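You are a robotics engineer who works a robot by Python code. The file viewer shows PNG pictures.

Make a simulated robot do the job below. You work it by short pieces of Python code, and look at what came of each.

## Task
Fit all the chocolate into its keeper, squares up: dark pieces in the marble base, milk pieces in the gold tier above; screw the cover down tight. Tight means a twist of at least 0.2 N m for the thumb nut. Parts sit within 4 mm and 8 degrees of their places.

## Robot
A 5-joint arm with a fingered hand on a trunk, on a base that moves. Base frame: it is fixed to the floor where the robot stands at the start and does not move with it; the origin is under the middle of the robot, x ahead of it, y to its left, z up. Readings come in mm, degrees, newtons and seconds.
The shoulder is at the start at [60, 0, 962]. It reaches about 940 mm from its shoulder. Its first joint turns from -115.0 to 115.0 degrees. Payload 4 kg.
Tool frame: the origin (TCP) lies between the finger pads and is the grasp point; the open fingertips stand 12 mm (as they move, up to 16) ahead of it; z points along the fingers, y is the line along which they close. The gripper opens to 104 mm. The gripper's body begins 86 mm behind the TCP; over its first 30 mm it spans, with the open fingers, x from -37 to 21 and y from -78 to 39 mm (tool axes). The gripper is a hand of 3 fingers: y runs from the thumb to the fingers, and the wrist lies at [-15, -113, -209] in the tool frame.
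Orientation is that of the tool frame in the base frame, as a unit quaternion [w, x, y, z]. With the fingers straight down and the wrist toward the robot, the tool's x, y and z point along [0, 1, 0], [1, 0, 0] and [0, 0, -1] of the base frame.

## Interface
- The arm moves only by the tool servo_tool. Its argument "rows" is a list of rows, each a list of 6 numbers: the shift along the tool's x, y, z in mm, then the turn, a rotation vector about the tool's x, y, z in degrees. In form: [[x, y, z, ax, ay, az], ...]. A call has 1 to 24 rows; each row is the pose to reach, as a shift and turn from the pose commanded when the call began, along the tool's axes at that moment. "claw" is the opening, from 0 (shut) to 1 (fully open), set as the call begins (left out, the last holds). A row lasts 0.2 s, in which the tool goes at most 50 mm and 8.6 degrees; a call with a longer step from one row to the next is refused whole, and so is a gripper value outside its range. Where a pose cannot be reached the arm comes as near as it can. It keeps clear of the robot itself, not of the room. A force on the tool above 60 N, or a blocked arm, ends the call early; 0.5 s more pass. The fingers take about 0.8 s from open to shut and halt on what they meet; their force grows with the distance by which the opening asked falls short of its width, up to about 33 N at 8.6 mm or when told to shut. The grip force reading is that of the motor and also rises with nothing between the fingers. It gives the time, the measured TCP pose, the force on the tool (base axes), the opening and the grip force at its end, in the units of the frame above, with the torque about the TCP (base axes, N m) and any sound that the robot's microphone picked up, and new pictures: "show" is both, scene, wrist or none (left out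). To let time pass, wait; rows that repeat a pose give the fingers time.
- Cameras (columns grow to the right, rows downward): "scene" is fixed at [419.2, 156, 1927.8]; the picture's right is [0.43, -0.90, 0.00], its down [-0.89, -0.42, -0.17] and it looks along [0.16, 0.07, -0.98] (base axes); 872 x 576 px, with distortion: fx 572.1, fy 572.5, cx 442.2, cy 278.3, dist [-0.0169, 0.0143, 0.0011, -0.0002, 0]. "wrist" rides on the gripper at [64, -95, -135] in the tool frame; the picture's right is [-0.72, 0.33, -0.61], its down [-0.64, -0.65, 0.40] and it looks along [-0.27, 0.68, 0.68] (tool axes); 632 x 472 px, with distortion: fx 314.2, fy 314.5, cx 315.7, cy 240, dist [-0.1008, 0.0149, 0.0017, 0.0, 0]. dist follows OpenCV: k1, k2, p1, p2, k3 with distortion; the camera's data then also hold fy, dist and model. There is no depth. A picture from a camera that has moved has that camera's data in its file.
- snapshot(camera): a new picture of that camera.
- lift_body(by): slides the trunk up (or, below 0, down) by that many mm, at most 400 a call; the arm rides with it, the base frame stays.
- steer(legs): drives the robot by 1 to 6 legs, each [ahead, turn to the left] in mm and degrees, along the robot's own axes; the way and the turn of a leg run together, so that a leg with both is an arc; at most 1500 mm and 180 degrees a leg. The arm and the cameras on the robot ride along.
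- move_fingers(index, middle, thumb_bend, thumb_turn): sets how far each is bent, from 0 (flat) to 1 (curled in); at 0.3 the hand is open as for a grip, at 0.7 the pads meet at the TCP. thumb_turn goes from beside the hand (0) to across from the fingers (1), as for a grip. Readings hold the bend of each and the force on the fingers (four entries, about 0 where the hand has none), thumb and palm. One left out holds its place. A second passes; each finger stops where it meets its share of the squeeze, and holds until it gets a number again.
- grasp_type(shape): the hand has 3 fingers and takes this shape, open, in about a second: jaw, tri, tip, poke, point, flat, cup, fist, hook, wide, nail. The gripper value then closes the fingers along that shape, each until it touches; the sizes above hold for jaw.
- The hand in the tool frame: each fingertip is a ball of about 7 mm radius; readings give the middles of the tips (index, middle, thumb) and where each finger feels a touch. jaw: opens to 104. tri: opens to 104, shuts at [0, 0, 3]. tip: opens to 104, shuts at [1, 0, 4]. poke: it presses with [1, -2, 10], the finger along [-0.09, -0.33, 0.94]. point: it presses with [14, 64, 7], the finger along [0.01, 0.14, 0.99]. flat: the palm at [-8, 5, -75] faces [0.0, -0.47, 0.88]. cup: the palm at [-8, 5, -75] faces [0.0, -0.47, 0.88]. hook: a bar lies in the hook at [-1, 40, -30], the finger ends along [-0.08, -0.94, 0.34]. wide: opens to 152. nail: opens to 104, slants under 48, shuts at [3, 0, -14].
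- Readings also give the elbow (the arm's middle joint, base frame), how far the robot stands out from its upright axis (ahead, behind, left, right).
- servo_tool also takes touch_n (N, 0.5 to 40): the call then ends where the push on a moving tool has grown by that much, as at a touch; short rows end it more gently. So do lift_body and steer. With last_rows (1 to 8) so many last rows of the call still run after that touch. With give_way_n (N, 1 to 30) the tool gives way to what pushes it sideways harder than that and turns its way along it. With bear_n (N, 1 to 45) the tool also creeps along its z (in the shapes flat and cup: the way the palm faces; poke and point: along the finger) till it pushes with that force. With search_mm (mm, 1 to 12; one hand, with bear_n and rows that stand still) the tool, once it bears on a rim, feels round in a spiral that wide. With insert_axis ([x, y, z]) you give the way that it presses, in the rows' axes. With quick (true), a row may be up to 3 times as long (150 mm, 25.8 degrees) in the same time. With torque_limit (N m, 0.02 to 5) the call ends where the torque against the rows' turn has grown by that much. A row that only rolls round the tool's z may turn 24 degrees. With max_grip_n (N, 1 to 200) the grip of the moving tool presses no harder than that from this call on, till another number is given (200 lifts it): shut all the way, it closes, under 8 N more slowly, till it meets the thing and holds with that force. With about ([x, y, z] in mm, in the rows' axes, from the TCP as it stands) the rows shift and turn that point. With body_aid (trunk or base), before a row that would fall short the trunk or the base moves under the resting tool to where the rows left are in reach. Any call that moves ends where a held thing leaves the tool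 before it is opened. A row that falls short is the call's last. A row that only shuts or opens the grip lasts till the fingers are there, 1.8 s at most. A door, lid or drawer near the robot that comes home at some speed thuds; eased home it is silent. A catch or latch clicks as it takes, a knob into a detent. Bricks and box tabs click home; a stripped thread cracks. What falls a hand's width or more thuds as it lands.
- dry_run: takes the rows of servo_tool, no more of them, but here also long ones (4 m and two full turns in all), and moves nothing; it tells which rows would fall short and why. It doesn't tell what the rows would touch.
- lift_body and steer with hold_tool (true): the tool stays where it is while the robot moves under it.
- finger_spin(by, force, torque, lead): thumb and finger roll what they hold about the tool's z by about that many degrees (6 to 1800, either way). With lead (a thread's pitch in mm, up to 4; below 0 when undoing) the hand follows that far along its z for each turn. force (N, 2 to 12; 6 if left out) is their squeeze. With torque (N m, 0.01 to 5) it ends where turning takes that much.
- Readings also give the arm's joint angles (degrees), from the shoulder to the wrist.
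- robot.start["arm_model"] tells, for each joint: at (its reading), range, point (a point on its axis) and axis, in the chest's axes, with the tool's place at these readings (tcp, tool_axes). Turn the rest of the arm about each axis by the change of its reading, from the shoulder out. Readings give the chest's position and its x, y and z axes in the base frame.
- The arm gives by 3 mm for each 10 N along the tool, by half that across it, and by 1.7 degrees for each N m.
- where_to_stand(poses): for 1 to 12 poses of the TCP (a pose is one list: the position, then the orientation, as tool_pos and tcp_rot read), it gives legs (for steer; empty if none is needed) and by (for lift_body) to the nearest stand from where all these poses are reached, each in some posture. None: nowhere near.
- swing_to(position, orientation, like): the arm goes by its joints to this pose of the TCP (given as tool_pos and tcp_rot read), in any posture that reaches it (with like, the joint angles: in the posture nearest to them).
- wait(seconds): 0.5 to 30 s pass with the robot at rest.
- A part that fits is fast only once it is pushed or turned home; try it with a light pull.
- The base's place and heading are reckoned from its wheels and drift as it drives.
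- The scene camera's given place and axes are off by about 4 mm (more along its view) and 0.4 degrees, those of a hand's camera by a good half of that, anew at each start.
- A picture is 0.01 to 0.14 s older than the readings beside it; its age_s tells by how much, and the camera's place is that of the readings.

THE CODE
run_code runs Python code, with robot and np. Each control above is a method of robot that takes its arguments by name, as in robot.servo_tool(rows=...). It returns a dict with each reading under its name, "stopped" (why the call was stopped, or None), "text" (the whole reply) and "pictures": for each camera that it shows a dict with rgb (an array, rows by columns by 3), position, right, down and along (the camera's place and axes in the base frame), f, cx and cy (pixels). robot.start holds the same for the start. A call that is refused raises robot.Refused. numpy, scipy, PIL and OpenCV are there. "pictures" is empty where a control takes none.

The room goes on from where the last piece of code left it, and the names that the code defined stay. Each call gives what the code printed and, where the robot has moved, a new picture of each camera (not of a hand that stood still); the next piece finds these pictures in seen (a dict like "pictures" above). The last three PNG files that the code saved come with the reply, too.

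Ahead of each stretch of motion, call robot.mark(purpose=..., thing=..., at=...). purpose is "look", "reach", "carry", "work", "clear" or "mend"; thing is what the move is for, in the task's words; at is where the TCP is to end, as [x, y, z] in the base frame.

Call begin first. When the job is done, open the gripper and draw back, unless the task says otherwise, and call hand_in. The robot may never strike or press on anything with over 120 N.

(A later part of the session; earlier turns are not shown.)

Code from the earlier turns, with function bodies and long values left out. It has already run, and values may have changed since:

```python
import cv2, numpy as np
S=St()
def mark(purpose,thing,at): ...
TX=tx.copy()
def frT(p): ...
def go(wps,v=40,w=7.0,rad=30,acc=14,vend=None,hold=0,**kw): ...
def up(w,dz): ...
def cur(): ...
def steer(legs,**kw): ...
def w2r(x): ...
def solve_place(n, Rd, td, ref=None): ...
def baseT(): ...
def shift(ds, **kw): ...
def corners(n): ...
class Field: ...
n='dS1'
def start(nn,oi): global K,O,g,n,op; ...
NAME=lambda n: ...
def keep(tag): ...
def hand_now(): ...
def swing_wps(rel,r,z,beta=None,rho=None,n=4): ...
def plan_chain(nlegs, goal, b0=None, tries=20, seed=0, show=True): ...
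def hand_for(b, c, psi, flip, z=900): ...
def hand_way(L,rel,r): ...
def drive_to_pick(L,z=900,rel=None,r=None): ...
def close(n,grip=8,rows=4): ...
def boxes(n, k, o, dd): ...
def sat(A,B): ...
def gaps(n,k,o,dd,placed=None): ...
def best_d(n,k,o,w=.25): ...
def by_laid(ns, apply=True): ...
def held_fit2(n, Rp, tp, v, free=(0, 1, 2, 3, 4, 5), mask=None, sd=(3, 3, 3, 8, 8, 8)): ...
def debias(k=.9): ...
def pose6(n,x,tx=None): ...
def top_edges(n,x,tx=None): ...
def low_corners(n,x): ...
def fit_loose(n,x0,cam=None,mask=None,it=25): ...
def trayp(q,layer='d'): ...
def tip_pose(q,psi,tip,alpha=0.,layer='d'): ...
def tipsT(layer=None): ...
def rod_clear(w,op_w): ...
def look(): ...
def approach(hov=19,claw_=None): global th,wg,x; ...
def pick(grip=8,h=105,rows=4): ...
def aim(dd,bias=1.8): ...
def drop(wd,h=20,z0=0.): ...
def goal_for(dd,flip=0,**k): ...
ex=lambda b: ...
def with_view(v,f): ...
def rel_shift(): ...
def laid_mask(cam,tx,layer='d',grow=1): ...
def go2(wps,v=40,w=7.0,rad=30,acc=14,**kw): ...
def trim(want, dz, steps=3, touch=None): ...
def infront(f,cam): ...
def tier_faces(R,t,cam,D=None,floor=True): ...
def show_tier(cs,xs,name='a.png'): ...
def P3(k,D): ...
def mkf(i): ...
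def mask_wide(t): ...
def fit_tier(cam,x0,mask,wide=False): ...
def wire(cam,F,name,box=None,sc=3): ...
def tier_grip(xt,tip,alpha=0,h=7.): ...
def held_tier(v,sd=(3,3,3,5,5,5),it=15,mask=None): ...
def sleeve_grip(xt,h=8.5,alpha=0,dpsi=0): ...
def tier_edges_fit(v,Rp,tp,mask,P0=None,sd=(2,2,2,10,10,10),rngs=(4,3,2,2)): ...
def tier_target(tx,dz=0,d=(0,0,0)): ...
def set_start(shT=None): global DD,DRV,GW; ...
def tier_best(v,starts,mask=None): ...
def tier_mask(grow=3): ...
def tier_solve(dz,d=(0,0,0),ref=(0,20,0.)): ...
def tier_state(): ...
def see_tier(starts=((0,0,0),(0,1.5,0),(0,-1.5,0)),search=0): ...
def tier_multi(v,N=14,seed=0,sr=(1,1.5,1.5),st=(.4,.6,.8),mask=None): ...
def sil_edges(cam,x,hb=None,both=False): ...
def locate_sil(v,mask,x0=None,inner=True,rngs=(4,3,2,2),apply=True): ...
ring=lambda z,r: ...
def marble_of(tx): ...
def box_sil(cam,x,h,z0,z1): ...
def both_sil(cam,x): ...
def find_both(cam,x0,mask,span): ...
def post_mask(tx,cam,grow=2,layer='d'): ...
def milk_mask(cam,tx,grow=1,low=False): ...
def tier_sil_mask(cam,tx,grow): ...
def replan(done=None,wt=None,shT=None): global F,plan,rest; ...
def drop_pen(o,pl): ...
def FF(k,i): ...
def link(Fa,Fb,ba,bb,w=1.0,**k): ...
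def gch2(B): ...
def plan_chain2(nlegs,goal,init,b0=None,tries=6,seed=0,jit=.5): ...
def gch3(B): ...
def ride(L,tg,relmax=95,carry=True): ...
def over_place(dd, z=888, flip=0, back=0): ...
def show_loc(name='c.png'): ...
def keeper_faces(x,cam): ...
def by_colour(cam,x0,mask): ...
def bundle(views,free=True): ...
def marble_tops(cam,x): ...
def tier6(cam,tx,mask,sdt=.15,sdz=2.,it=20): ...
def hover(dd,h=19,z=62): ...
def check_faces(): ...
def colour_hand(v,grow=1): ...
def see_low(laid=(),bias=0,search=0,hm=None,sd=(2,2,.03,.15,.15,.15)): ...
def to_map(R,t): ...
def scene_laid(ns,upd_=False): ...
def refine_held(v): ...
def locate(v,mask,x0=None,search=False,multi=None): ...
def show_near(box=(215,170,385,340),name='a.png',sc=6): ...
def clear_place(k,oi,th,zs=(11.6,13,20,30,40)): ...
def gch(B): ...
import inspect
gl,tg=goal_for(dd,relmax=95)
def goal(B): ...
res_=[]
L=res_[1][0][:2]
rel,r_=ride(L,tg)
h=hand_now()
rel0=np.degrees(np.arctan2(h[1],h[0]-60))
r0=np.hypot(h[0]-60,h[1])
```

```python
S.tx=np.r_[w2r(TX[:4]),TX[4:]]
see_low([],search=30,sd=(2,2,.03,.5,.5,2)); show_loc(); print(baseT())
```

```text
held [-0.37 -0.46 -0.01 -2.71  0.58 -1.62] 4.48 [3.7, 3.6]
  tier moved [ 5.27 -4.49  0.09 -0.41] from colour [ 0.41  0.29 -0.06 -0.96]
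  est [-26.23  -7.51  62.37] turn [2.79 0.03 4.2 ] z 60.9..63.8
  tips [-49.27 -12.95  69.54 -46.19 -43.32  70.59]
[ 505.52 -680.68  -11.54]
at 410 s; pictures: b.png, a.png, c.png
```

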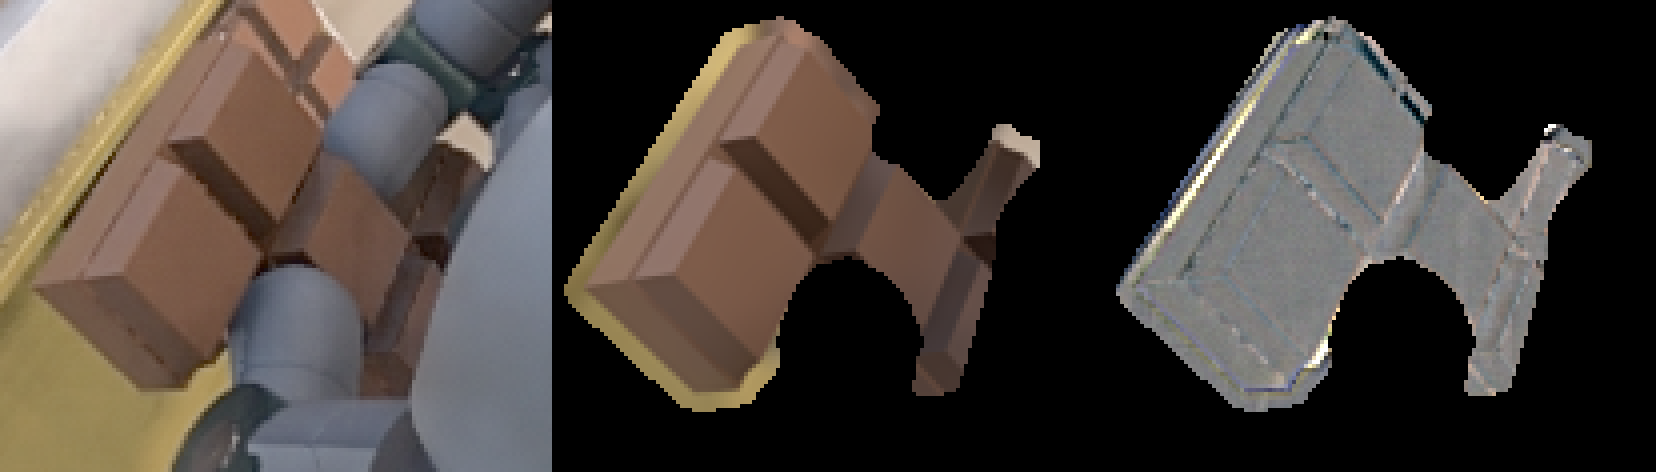

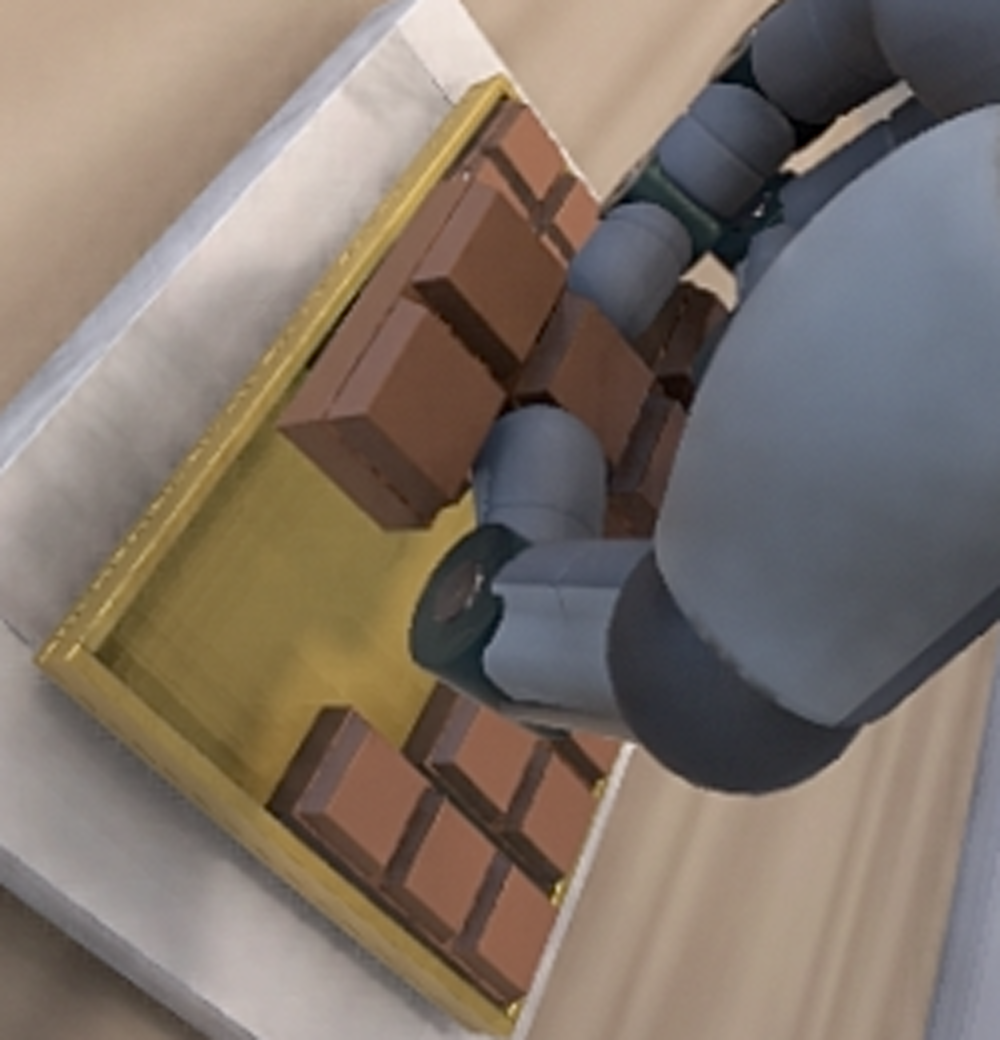

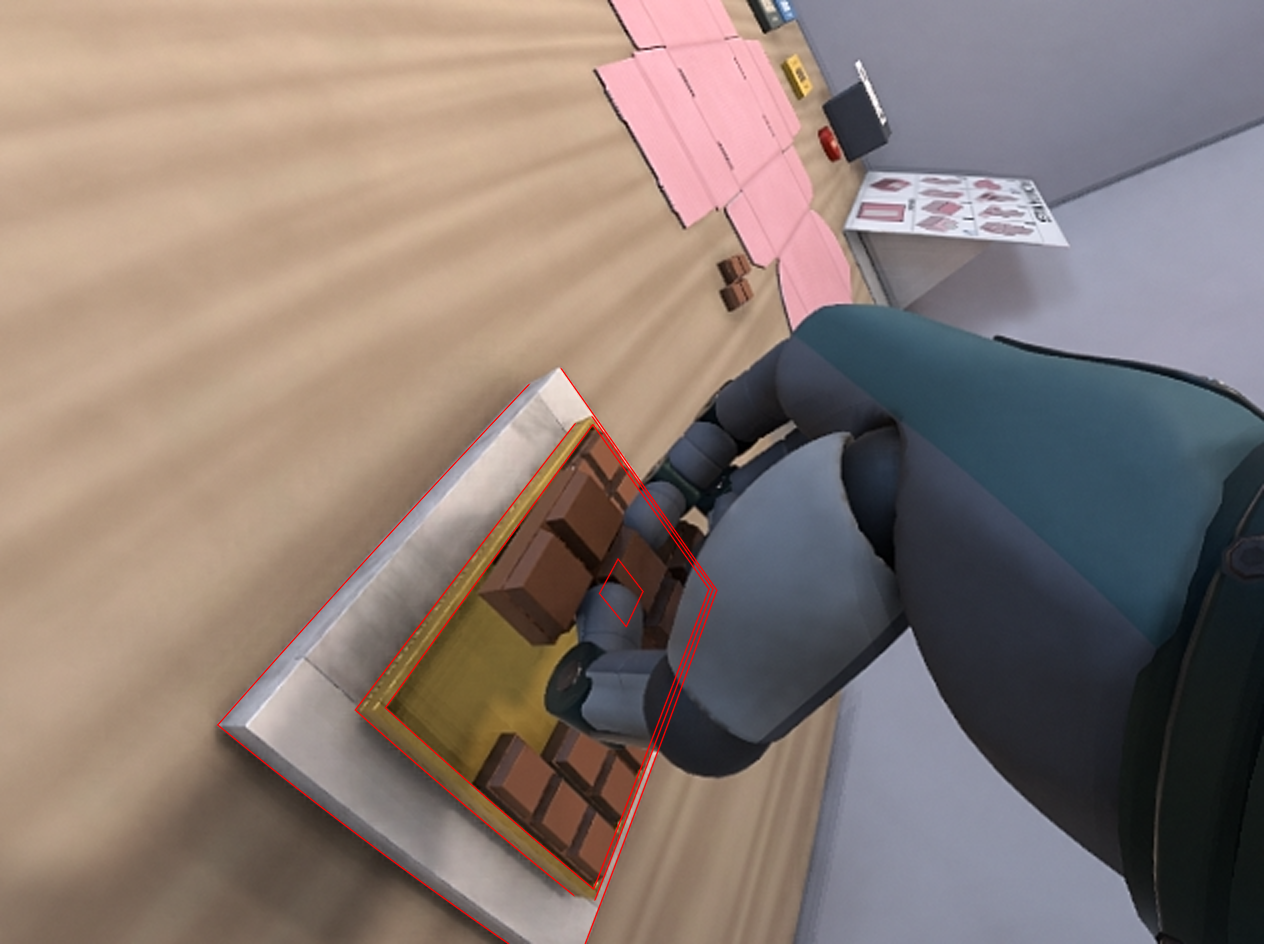

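```python
refine_held(S.v)
want=np.array([0.4,-1.9,-0.6])
wp,tilt=aim(want,0); print(wp,tilt,cur())
print(rod_clear(up(wp,12),19+3), rod_clear(up(wp,18),22))
for yw in (-0.6,0.5,1.5): print(yw,aim([want[0],want[1],yw],0)[1])
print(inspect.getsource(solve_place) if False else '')
print(S.r.get('touch'),S.r['fingertips'])
```

```text
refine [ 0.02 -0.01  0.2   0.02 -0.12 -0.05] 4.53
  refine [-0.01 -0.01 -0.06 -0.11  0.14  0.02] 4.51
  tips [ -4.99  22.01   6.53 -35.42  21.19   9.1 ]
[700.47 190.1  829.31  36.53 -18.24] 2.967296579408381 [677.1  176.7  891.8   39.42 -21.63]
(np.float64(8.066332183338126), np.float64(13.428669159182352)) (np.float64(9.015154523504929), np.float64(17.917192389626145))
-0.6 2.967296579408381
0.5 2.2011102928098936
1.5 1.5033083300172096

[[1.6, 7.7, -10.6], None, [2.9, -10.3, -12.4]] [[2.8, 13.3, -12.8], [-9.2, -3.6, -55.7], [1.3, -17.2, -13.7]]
at 410 s; pictures: none, as the robot has not moved
```

```python
want=np.array([-0.2,-1.6,-0.6]); wp,tilt=aim(want,0); mark('carry',NAME(n),up(wp,13))
go([up(wp,48),up(wp,20)],v=22,acc=8,rad=12)
see_low(['mI','mP'],sd=(2,2,.03,.5,.5,2)); print(corners(n))
```

```text
t 411.3 p [699.0, 191.6, 849.8] az 93.3 b 36.8 rho -18.3 oop 0.06 F [0.2, 0.1, -1.2] w 14.0 ff 4.1 stop None base [686.0, -527.8, 5.3] ch [684.3, -527.7, 1042.0]
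  held [ 0.14  0.55 -0.02  1.69  0.68 -1.37] 4.06 [5.0, 4.8]
   starts [(0.424, [0.2, -0.1, -0.1, -0.9]), (0.424, [0.3, -0.1, -0.1, -1.0]), (0.427, [0.2, -0.1, -0.1, -1.1]), (0.428, [0.2, -0.1, -0.1, -0.9]), (0.427, [0.1, -0.1, -0.1, -0.8])]
  tier moved [-1.15  0.59  0.07  0.34] from colour [ 0.27 -0.   -0.07 -1.01]
  est [ 0.3  -0.8  20.58] turn [-0.93  3.58  0.47] z 18.3..22.9
    mI [-0.04  0.19 -0.33] sd [0.01 0.01] 3.9;    mP [-0.43  0.06 -0.51] sd [0.05 0.02] 5.3; mean [-0.16  0.13]
  tips [-21.18  -6.03  27.02 -20.97 -35.76  30.45]
[[-29.9  -50.41  21.71]
 [-30.07 -30.41  21.39]
 [  9.85 -30.11  18.89]
 [  9.51   8.95  18.26]
 [ -9.51   8.8   19.45]
 [ -9.34 -11.2   19.77]
 [-49.26 -11.5   22.27]
 [-48.92 -50.56  22.9 ]]
at 411 s; pictures: scene, wrist, b.png, a.png
```

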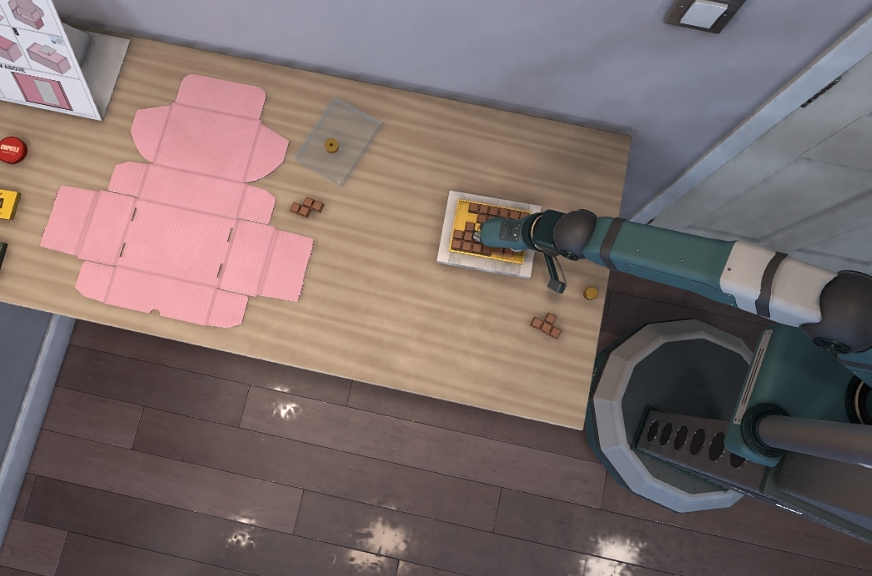

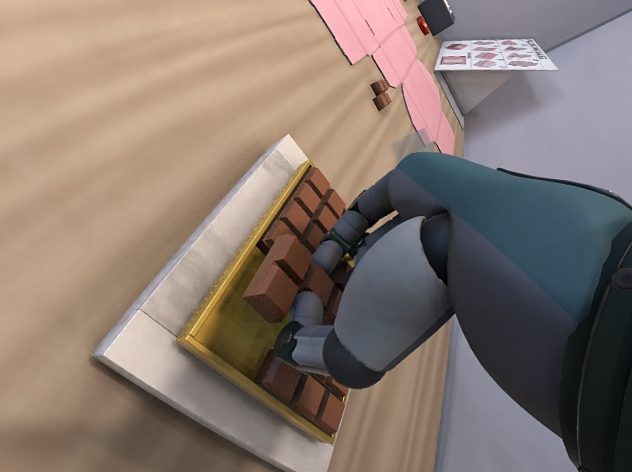

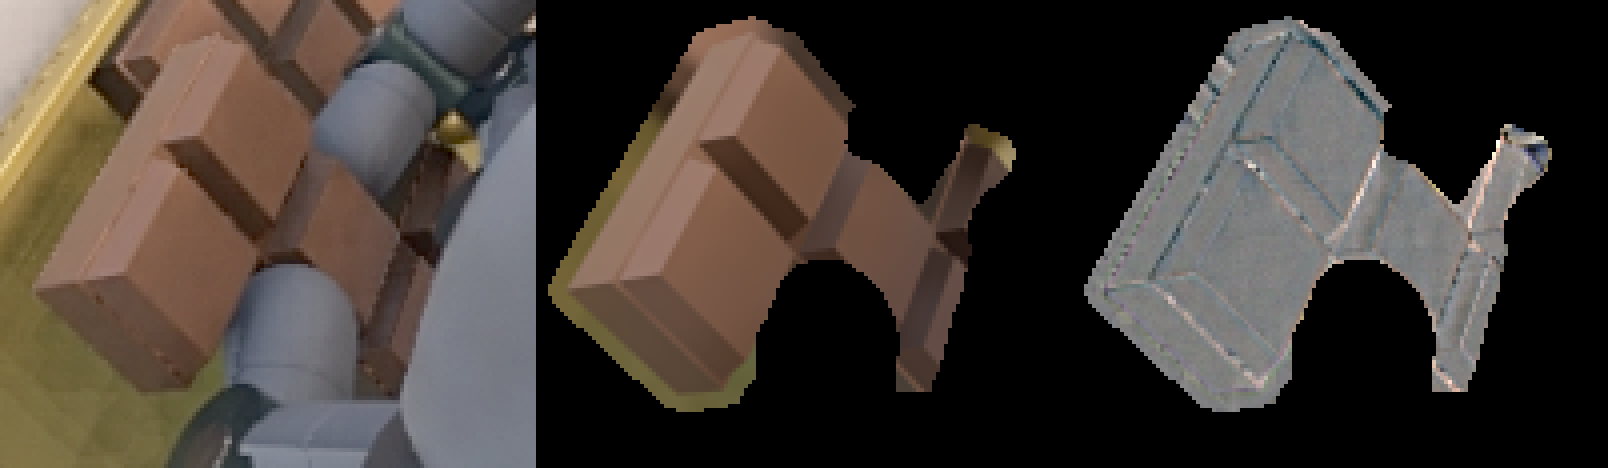

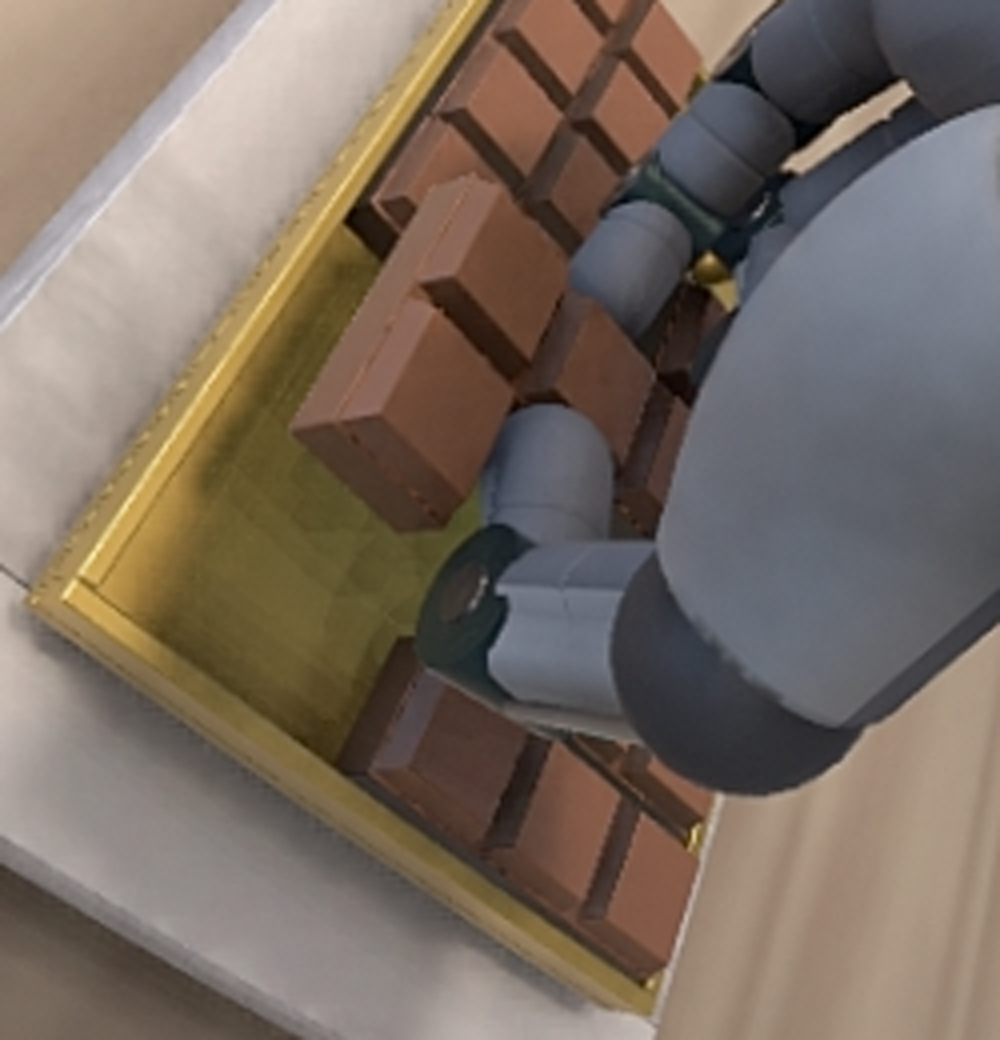

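```python
want=np.array([0.0,-1.7,0.1]); trim(want,-7.2,steps=4,touch=1.5)
see_low(['mI','mP','mL'],sd=(2,2,.03,.5,.5,2)); print(corners(n))
```

```text
trimmed [-0.   -0.8  -7.15  1.79  0.48] tilt 3.4 [0.5, 0.8, -0.5] [4.2, 4.0]  t 412.6
  held [ 0.24 -0.32 -0.04 -0.43 -0.27  2.95] 4.01 [4.2, 4.0]
   starts [(0.435, [0.4, 0.1, -0.1, -1.1]), (0.427, [0.4, 0.0, -0.1, -0.8]), (0.435, [0.2, -0.1, -0.1, -0.5]), (0.437, [0.3, 0.0, -0.1, -0.9]), (0.436, [0.2, -0.0, -0.1, -0.7])]
  tier moved [ 0.8  -0.8   0.02  0.85] from colour [ 0.33  0.15 -0.05 -0.82]
  est [-1.01 -2.15 13.02] turn [ 1.8   3.09 -2.82] z 11.1..14.9
    mI [-0.31  0.13 -0.38] sd [0.01 0.01] 3.6;    mP [-0.74  0.07 -1.17] sd [0.13 0.08] 4.7;    mL [-0.5  -0.57  0.18] sd [0.01 0.01] 5.2; mean [-0.43 -0.18]
  tips [-22.12  -7.07  21.15 -22.7  -35.87  22.19]
[[-32.94 -51.12  12.7 ]
 [-31.93 -31.15  13.3 ]
 [  7.96 -33.09  11.12]
 [  9.92   5.9   12.29]
 [ -9.09   6.83  13.33]
 [-10.1  -13.14  12.73]
 [-49.99 -11.2   14.92]
 [-51.94 -50.2   13.74]]
at 413 s; pictures: scene, wrist, b.png, a.png
```

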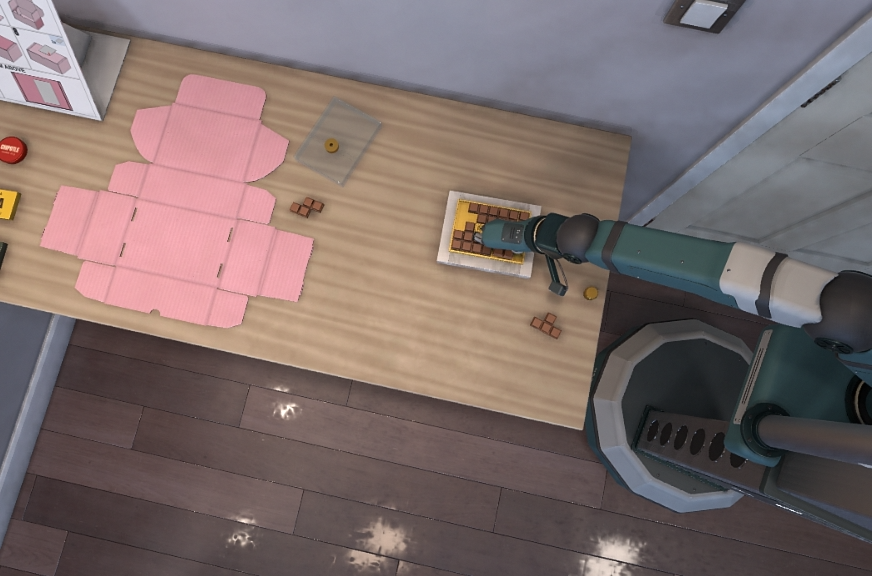

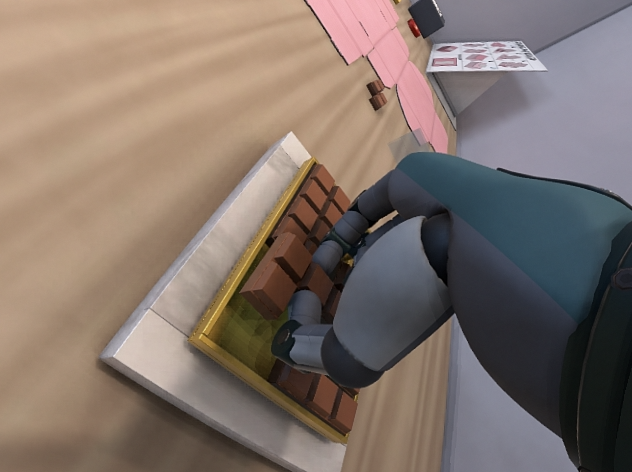

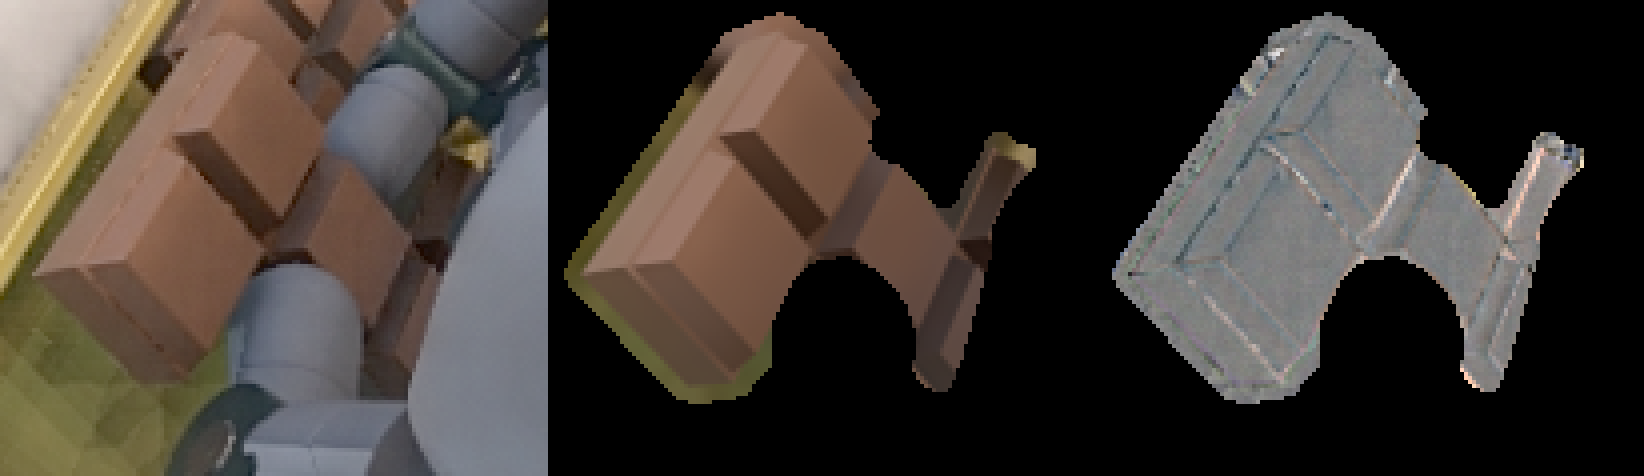

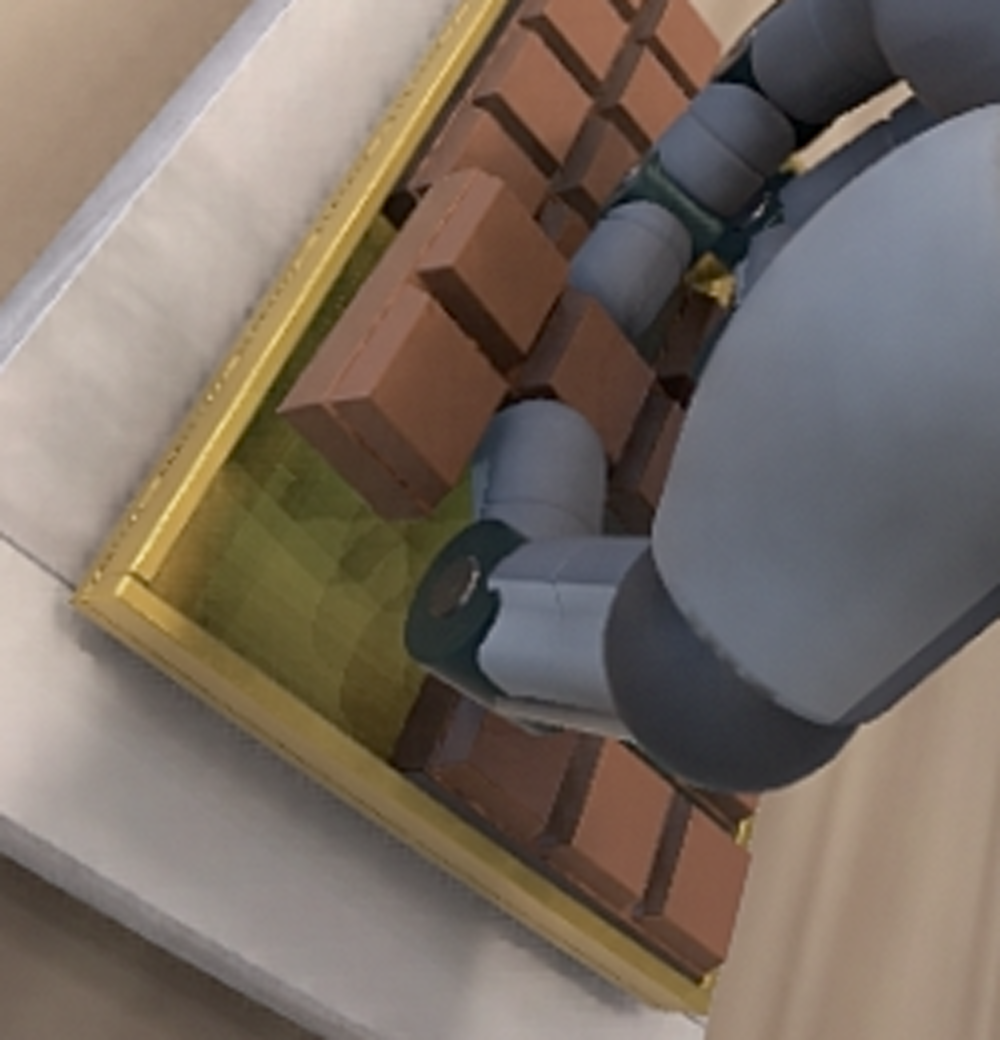

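```python
want=np.array([-0.1,-1.8,-0.6]); print(aim(want,0)[1]); trim(want,-0.3,steps=3,touch=1.5)
see_low(['mI','mP','mL'],sd=(2,2,.03,.5,.5,2)); print(corners(n)); print(S.r['fingertips'],S.r['width'])
```

```text
1.8082835982181529
  trimmed [ 0.8   0.68 -0.24 -0.9  -2.73] tilt 1.8 [0.1, 0.1, -0.8] [4.0, 4.0]  t 413.4
  held [ 0.03  0.04 -0.03 -0.18 -0.03 -0.01] 4.02 [4.0, 4.0]
   starts [(0.445, [0.3, -0.1, -0.0, -0.5]), (0.443, [0.3, -0.2, -0.1, -0.4]), (0.442, [0.4, -0.0, -0.0, -0.7]), (0.441, [0.5, 0.1, -0.0, -1.1]), (0.443, [0.1, -0.3, -0.0, 0.0])]
  tier moved [ 0.25  0.45 -0.07 -0.77] from colour [ 0.49  0.24 -0.03 -1.05]
  est [-0.83 -2.2  13.57] turn [ 0.81  1.84 -0.59] z 12.5..14.6
    mI [ 0.13  0.17 -0.55] sd [0.01 0.01] 3.8;    mP [-0.28  0.11 -0.64] sd [0.05 0.02] 4.9;    mL [-0.23  0.38  0.19] sd [0.01 0.01] 5.2; mean [-0.1   0.23]
  tips [-22.66  -7.08  21.33 -22.16 -35.85  22.94]
[[-31.6  -51.62  13.49]
 [-31.39 -31.63  13.77]
 [  8.58 -32.03  12.48]
 [  9.     7.02  13.03]
 [-10.05   7.22  13.64]
 [-10.26 -12.78  13.36]
 [-50.24 -12.38  14.65]
 [-50.65 -51.43  14.1 ]]
[[2.7, 13.8, -13.8], [-9.2, -3.6, -55.7], [2.2, -15.0, -14.8]] 14.0
at 413 s; pictures: scene, wrist, b.png, a.png
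```

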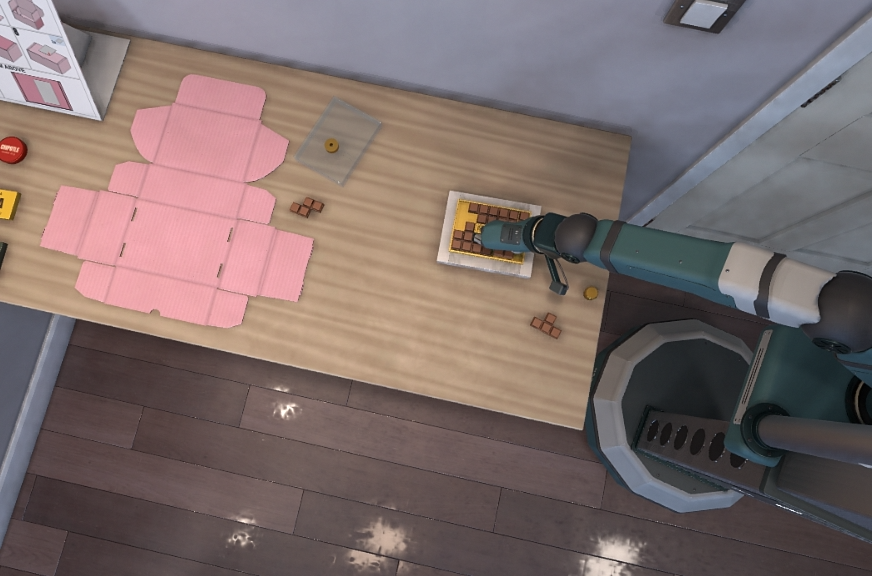

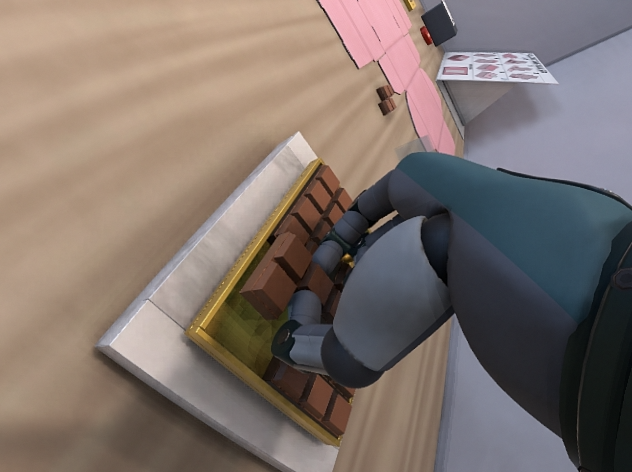

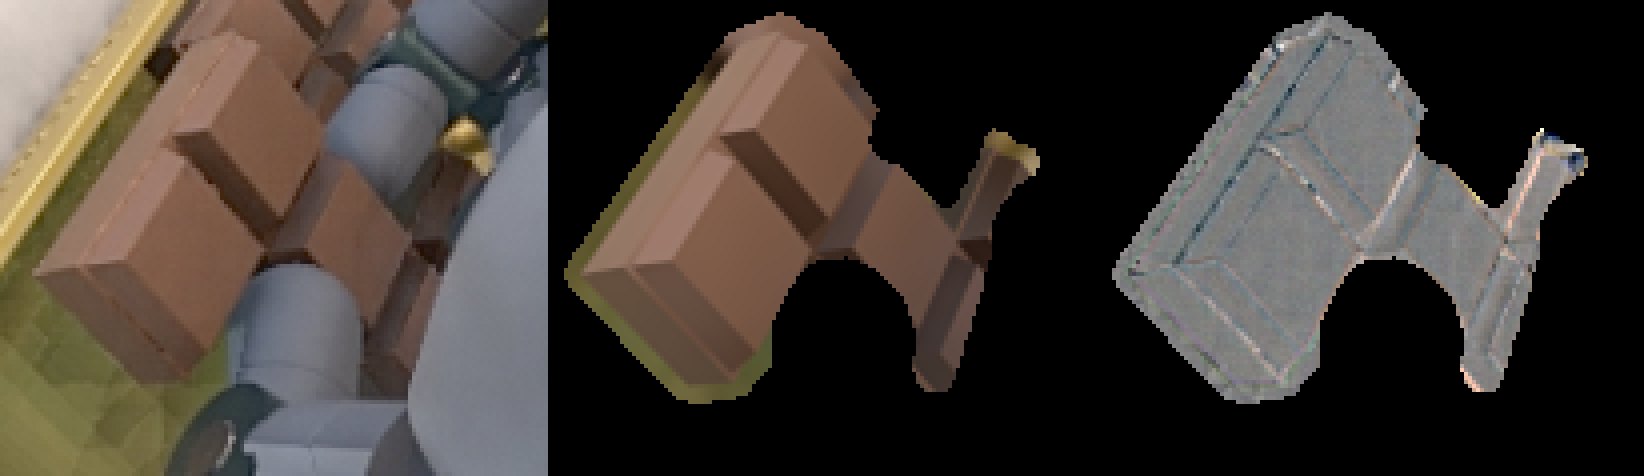

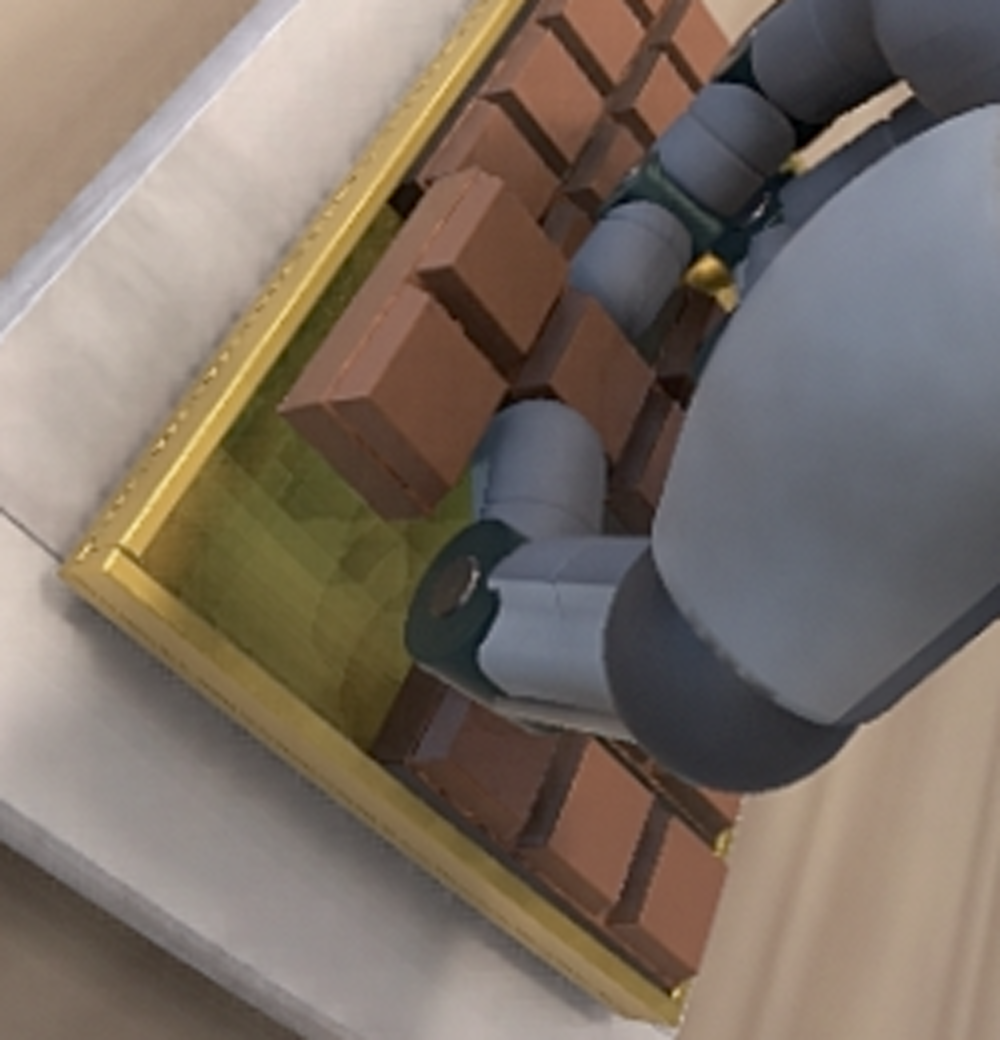

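```python
shift([[0.6,0.3,-0.5],[0.95,0.5,-1.0]],touch_n=1.5)
see_low(['mI','mP','mL'],sd=(2,2,.03,.5,.5,2)); print(corners(n)); print(S.r['fingertips'],S.r['width'])
```

```text
shifted [-0.1, -0.2, -1.1] [4.0, 3.9]  t 414.2
  held [-0.01 -0.01  0.    0.14 -0.14  0.02] 3.80 [4.0, 3.9]
   starts [(0.423, [0.3, 0.1, -0.0, -1.1]), (0.422, [0.3, 0.0, -0.1, -1.0]), (0.421, [0.4, 0.1, -0.1, -1.2]), (0.423, [0.3, 0.1, -0.0, -1.1]), (0.419, [0.1, -0.1, -0.0, -0.7])]
  tier moved [ 0.46 -0.18 -0.02  0.97] from colour [ 0.16 -0.01 -0.03 -0.71]
  est [ 1.64 -1.09 11.79] turn [ 0.68  1.58 -0.73] z 10.9..12.7
    mI [-0.15  0.12 -0.51] sd [0.01 0.01] 3.7;    mP [-0.67 -0.03 -0.38] sd [0.05 0.02] 4.4;    mL [-0.2  -0.38  0.18] sd [0.01 0.01] 5.3; mean [-0.28 -0.1 ]
  tips [-20.21  -5.92  19.54 -19.76 -34.7   21.16]
[[-29.2  -50.48  11.73]
 [-28.95 -30.48  11.97]
 [ 11.04 -30.98  10.86]
 [ 11.54   8.07  11.32]
 [ -7.51   8.31  11.84]
 [ -7.77 -11.69  11.61]
 [-47.75 -11.19  12.72]
 [-48.25 -50.24  12.26]]
[[2.7, 13.8, -13.8], [-9.2, -3.6, -55.7], [2.2, -15.0, -14.8]] 14.0
at 414 s; pictures: scene, wrist, b.png, a.png
```

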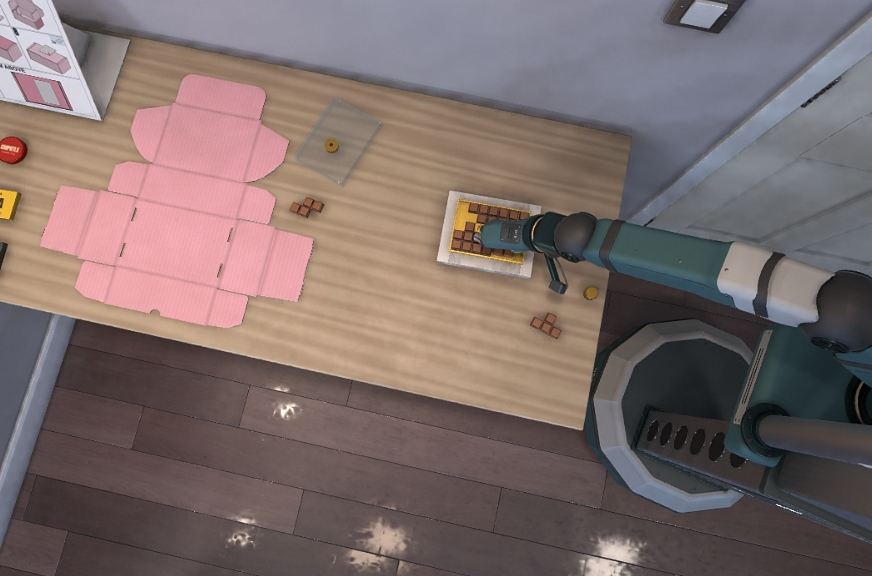

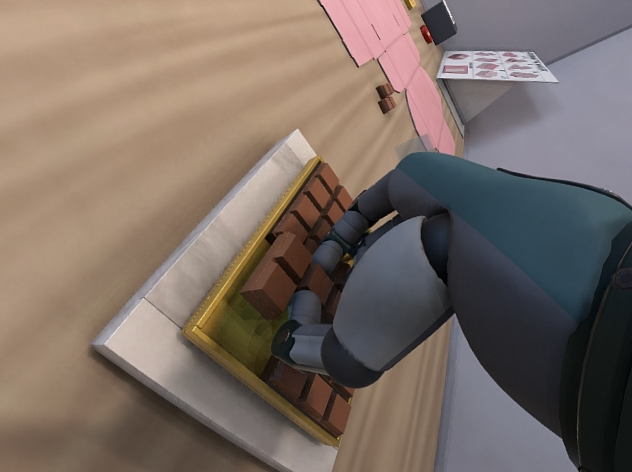

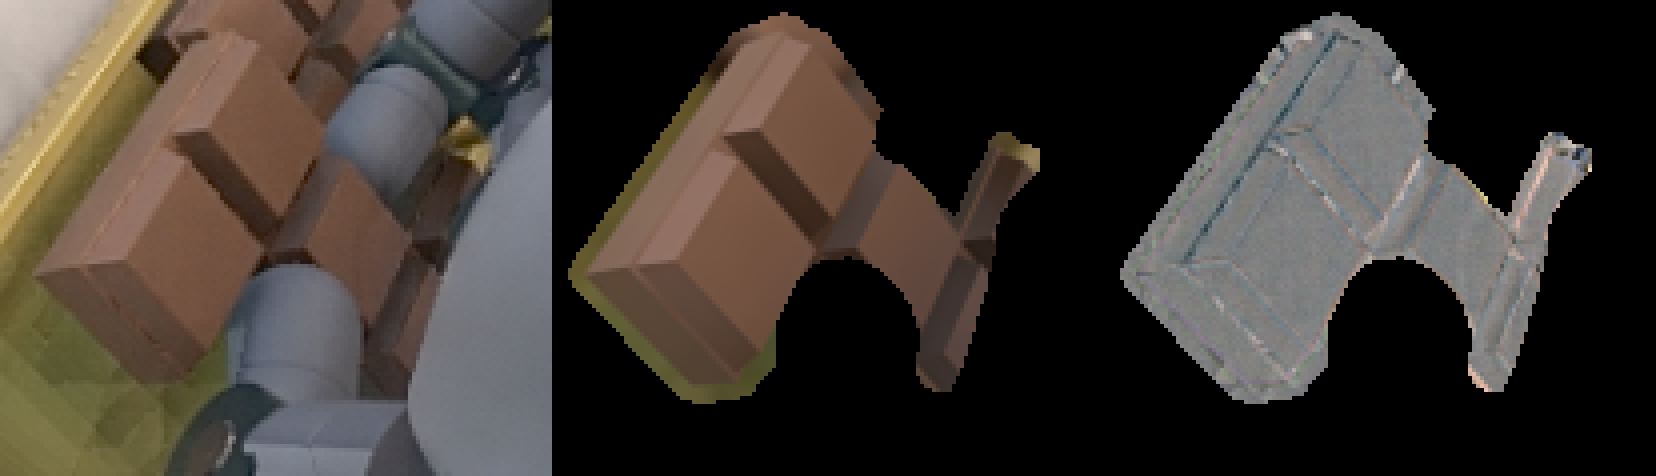

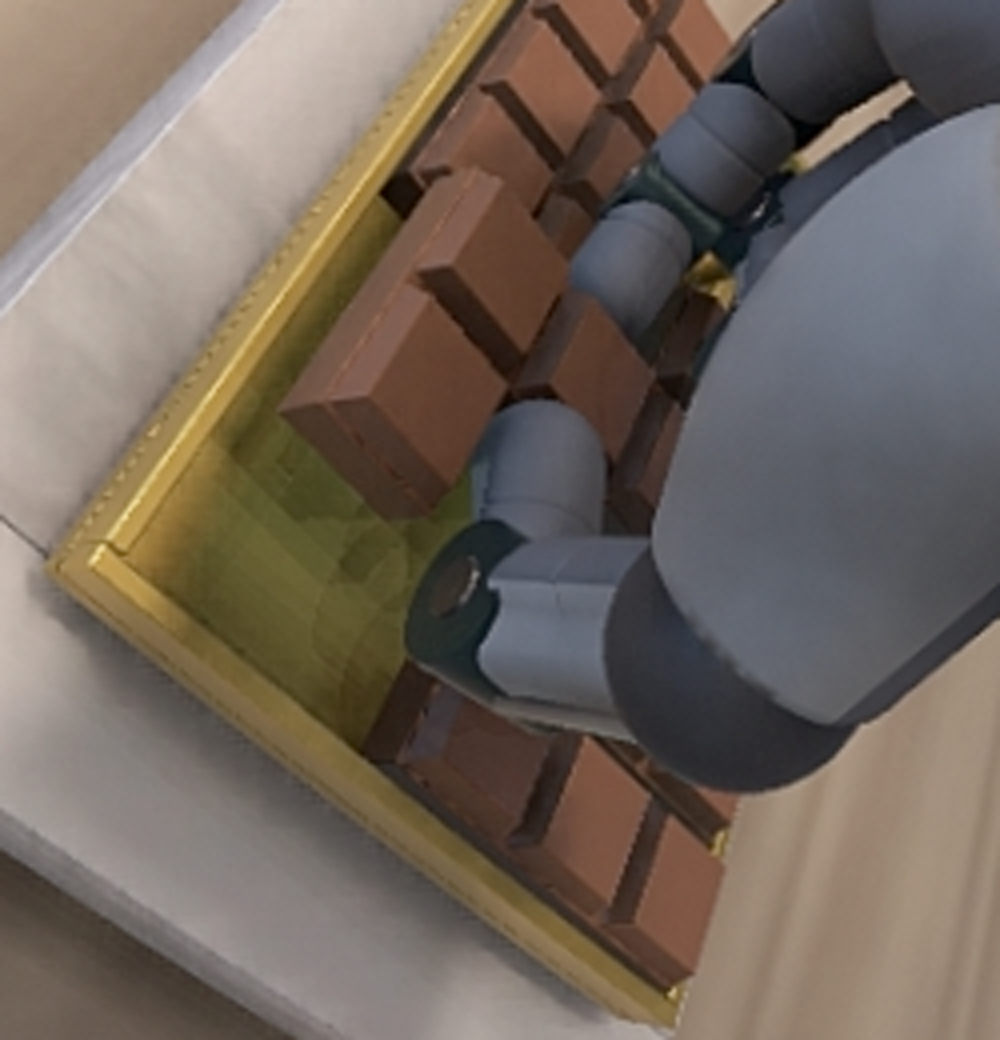

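```python
shift([[-0.9,-0.3,0],[-1.3,-0.45,0]],touch_n=1.5)
see_low(['mI','mP','mL'],sd=(2,2,.03,.5,.5,2)); print(corners(n)); print(S.r['fingertips'],S.r['width'])
```

```text
shifted [0.7, -0.5, -0.1] [4.4, 4.2]  t 414.9
  held [-0.04 -0.01 -0.   -0.14  0.18  0.09] 3.96 [4.4, 4.2]
   starts [(0.434, [0.4, -0.1, -0.0, -0.5]), (0.439, [0.3, -0.1, -0.0, -0.4]), (0.434, [0.4, -0.1, -0.1, -0.6]), (0.434, [0.3, -0.2, -0.1, -0.2]), (0.43, [0.4, -0.0, -0.0, -0.6])]
  tier moved [ 0.11  1.23 -0.05 -0.35] from colour [ 0.41  0.09 -0.03 -0.59]
  est [-0.68 -2.35 11.63] turn [ 0.83  1.76 -0.74] z 10.6..12.7
    mI [-0.21  0.12 -0.36] sd [0.01 0.01] 3.7;    mP [-0.42  0.11 -0.86] sd [0.07 0.04] 4.5;    mL [-0.43 -0.36  0.19] sd [0.01 0.01] 5.0; mean [-0.33 -0.06]
  tips [-22.54  -7.18  19.39 -22.07 -35.95  21.01]
[[-31.53 -51.74  11.53]
 [-31.27 -31.74  11.82]
 [  8.71 -32.25  10.59]
 [  9.22   6.8   11.15]
 [ -9.83   7.04  11.73]
 [-10.09 -12.95  11.45]
 [-50.07 -12.45  12.68]
 [-50.58 -51.5   12.12]]
[[2.7, 13.8, -13.8], [-9.2, -3.6, -55.7], [2.2, -15.0, -14.8]] 14.0
at 415 s; pictures: scene, wrist, b.png, a.png
```

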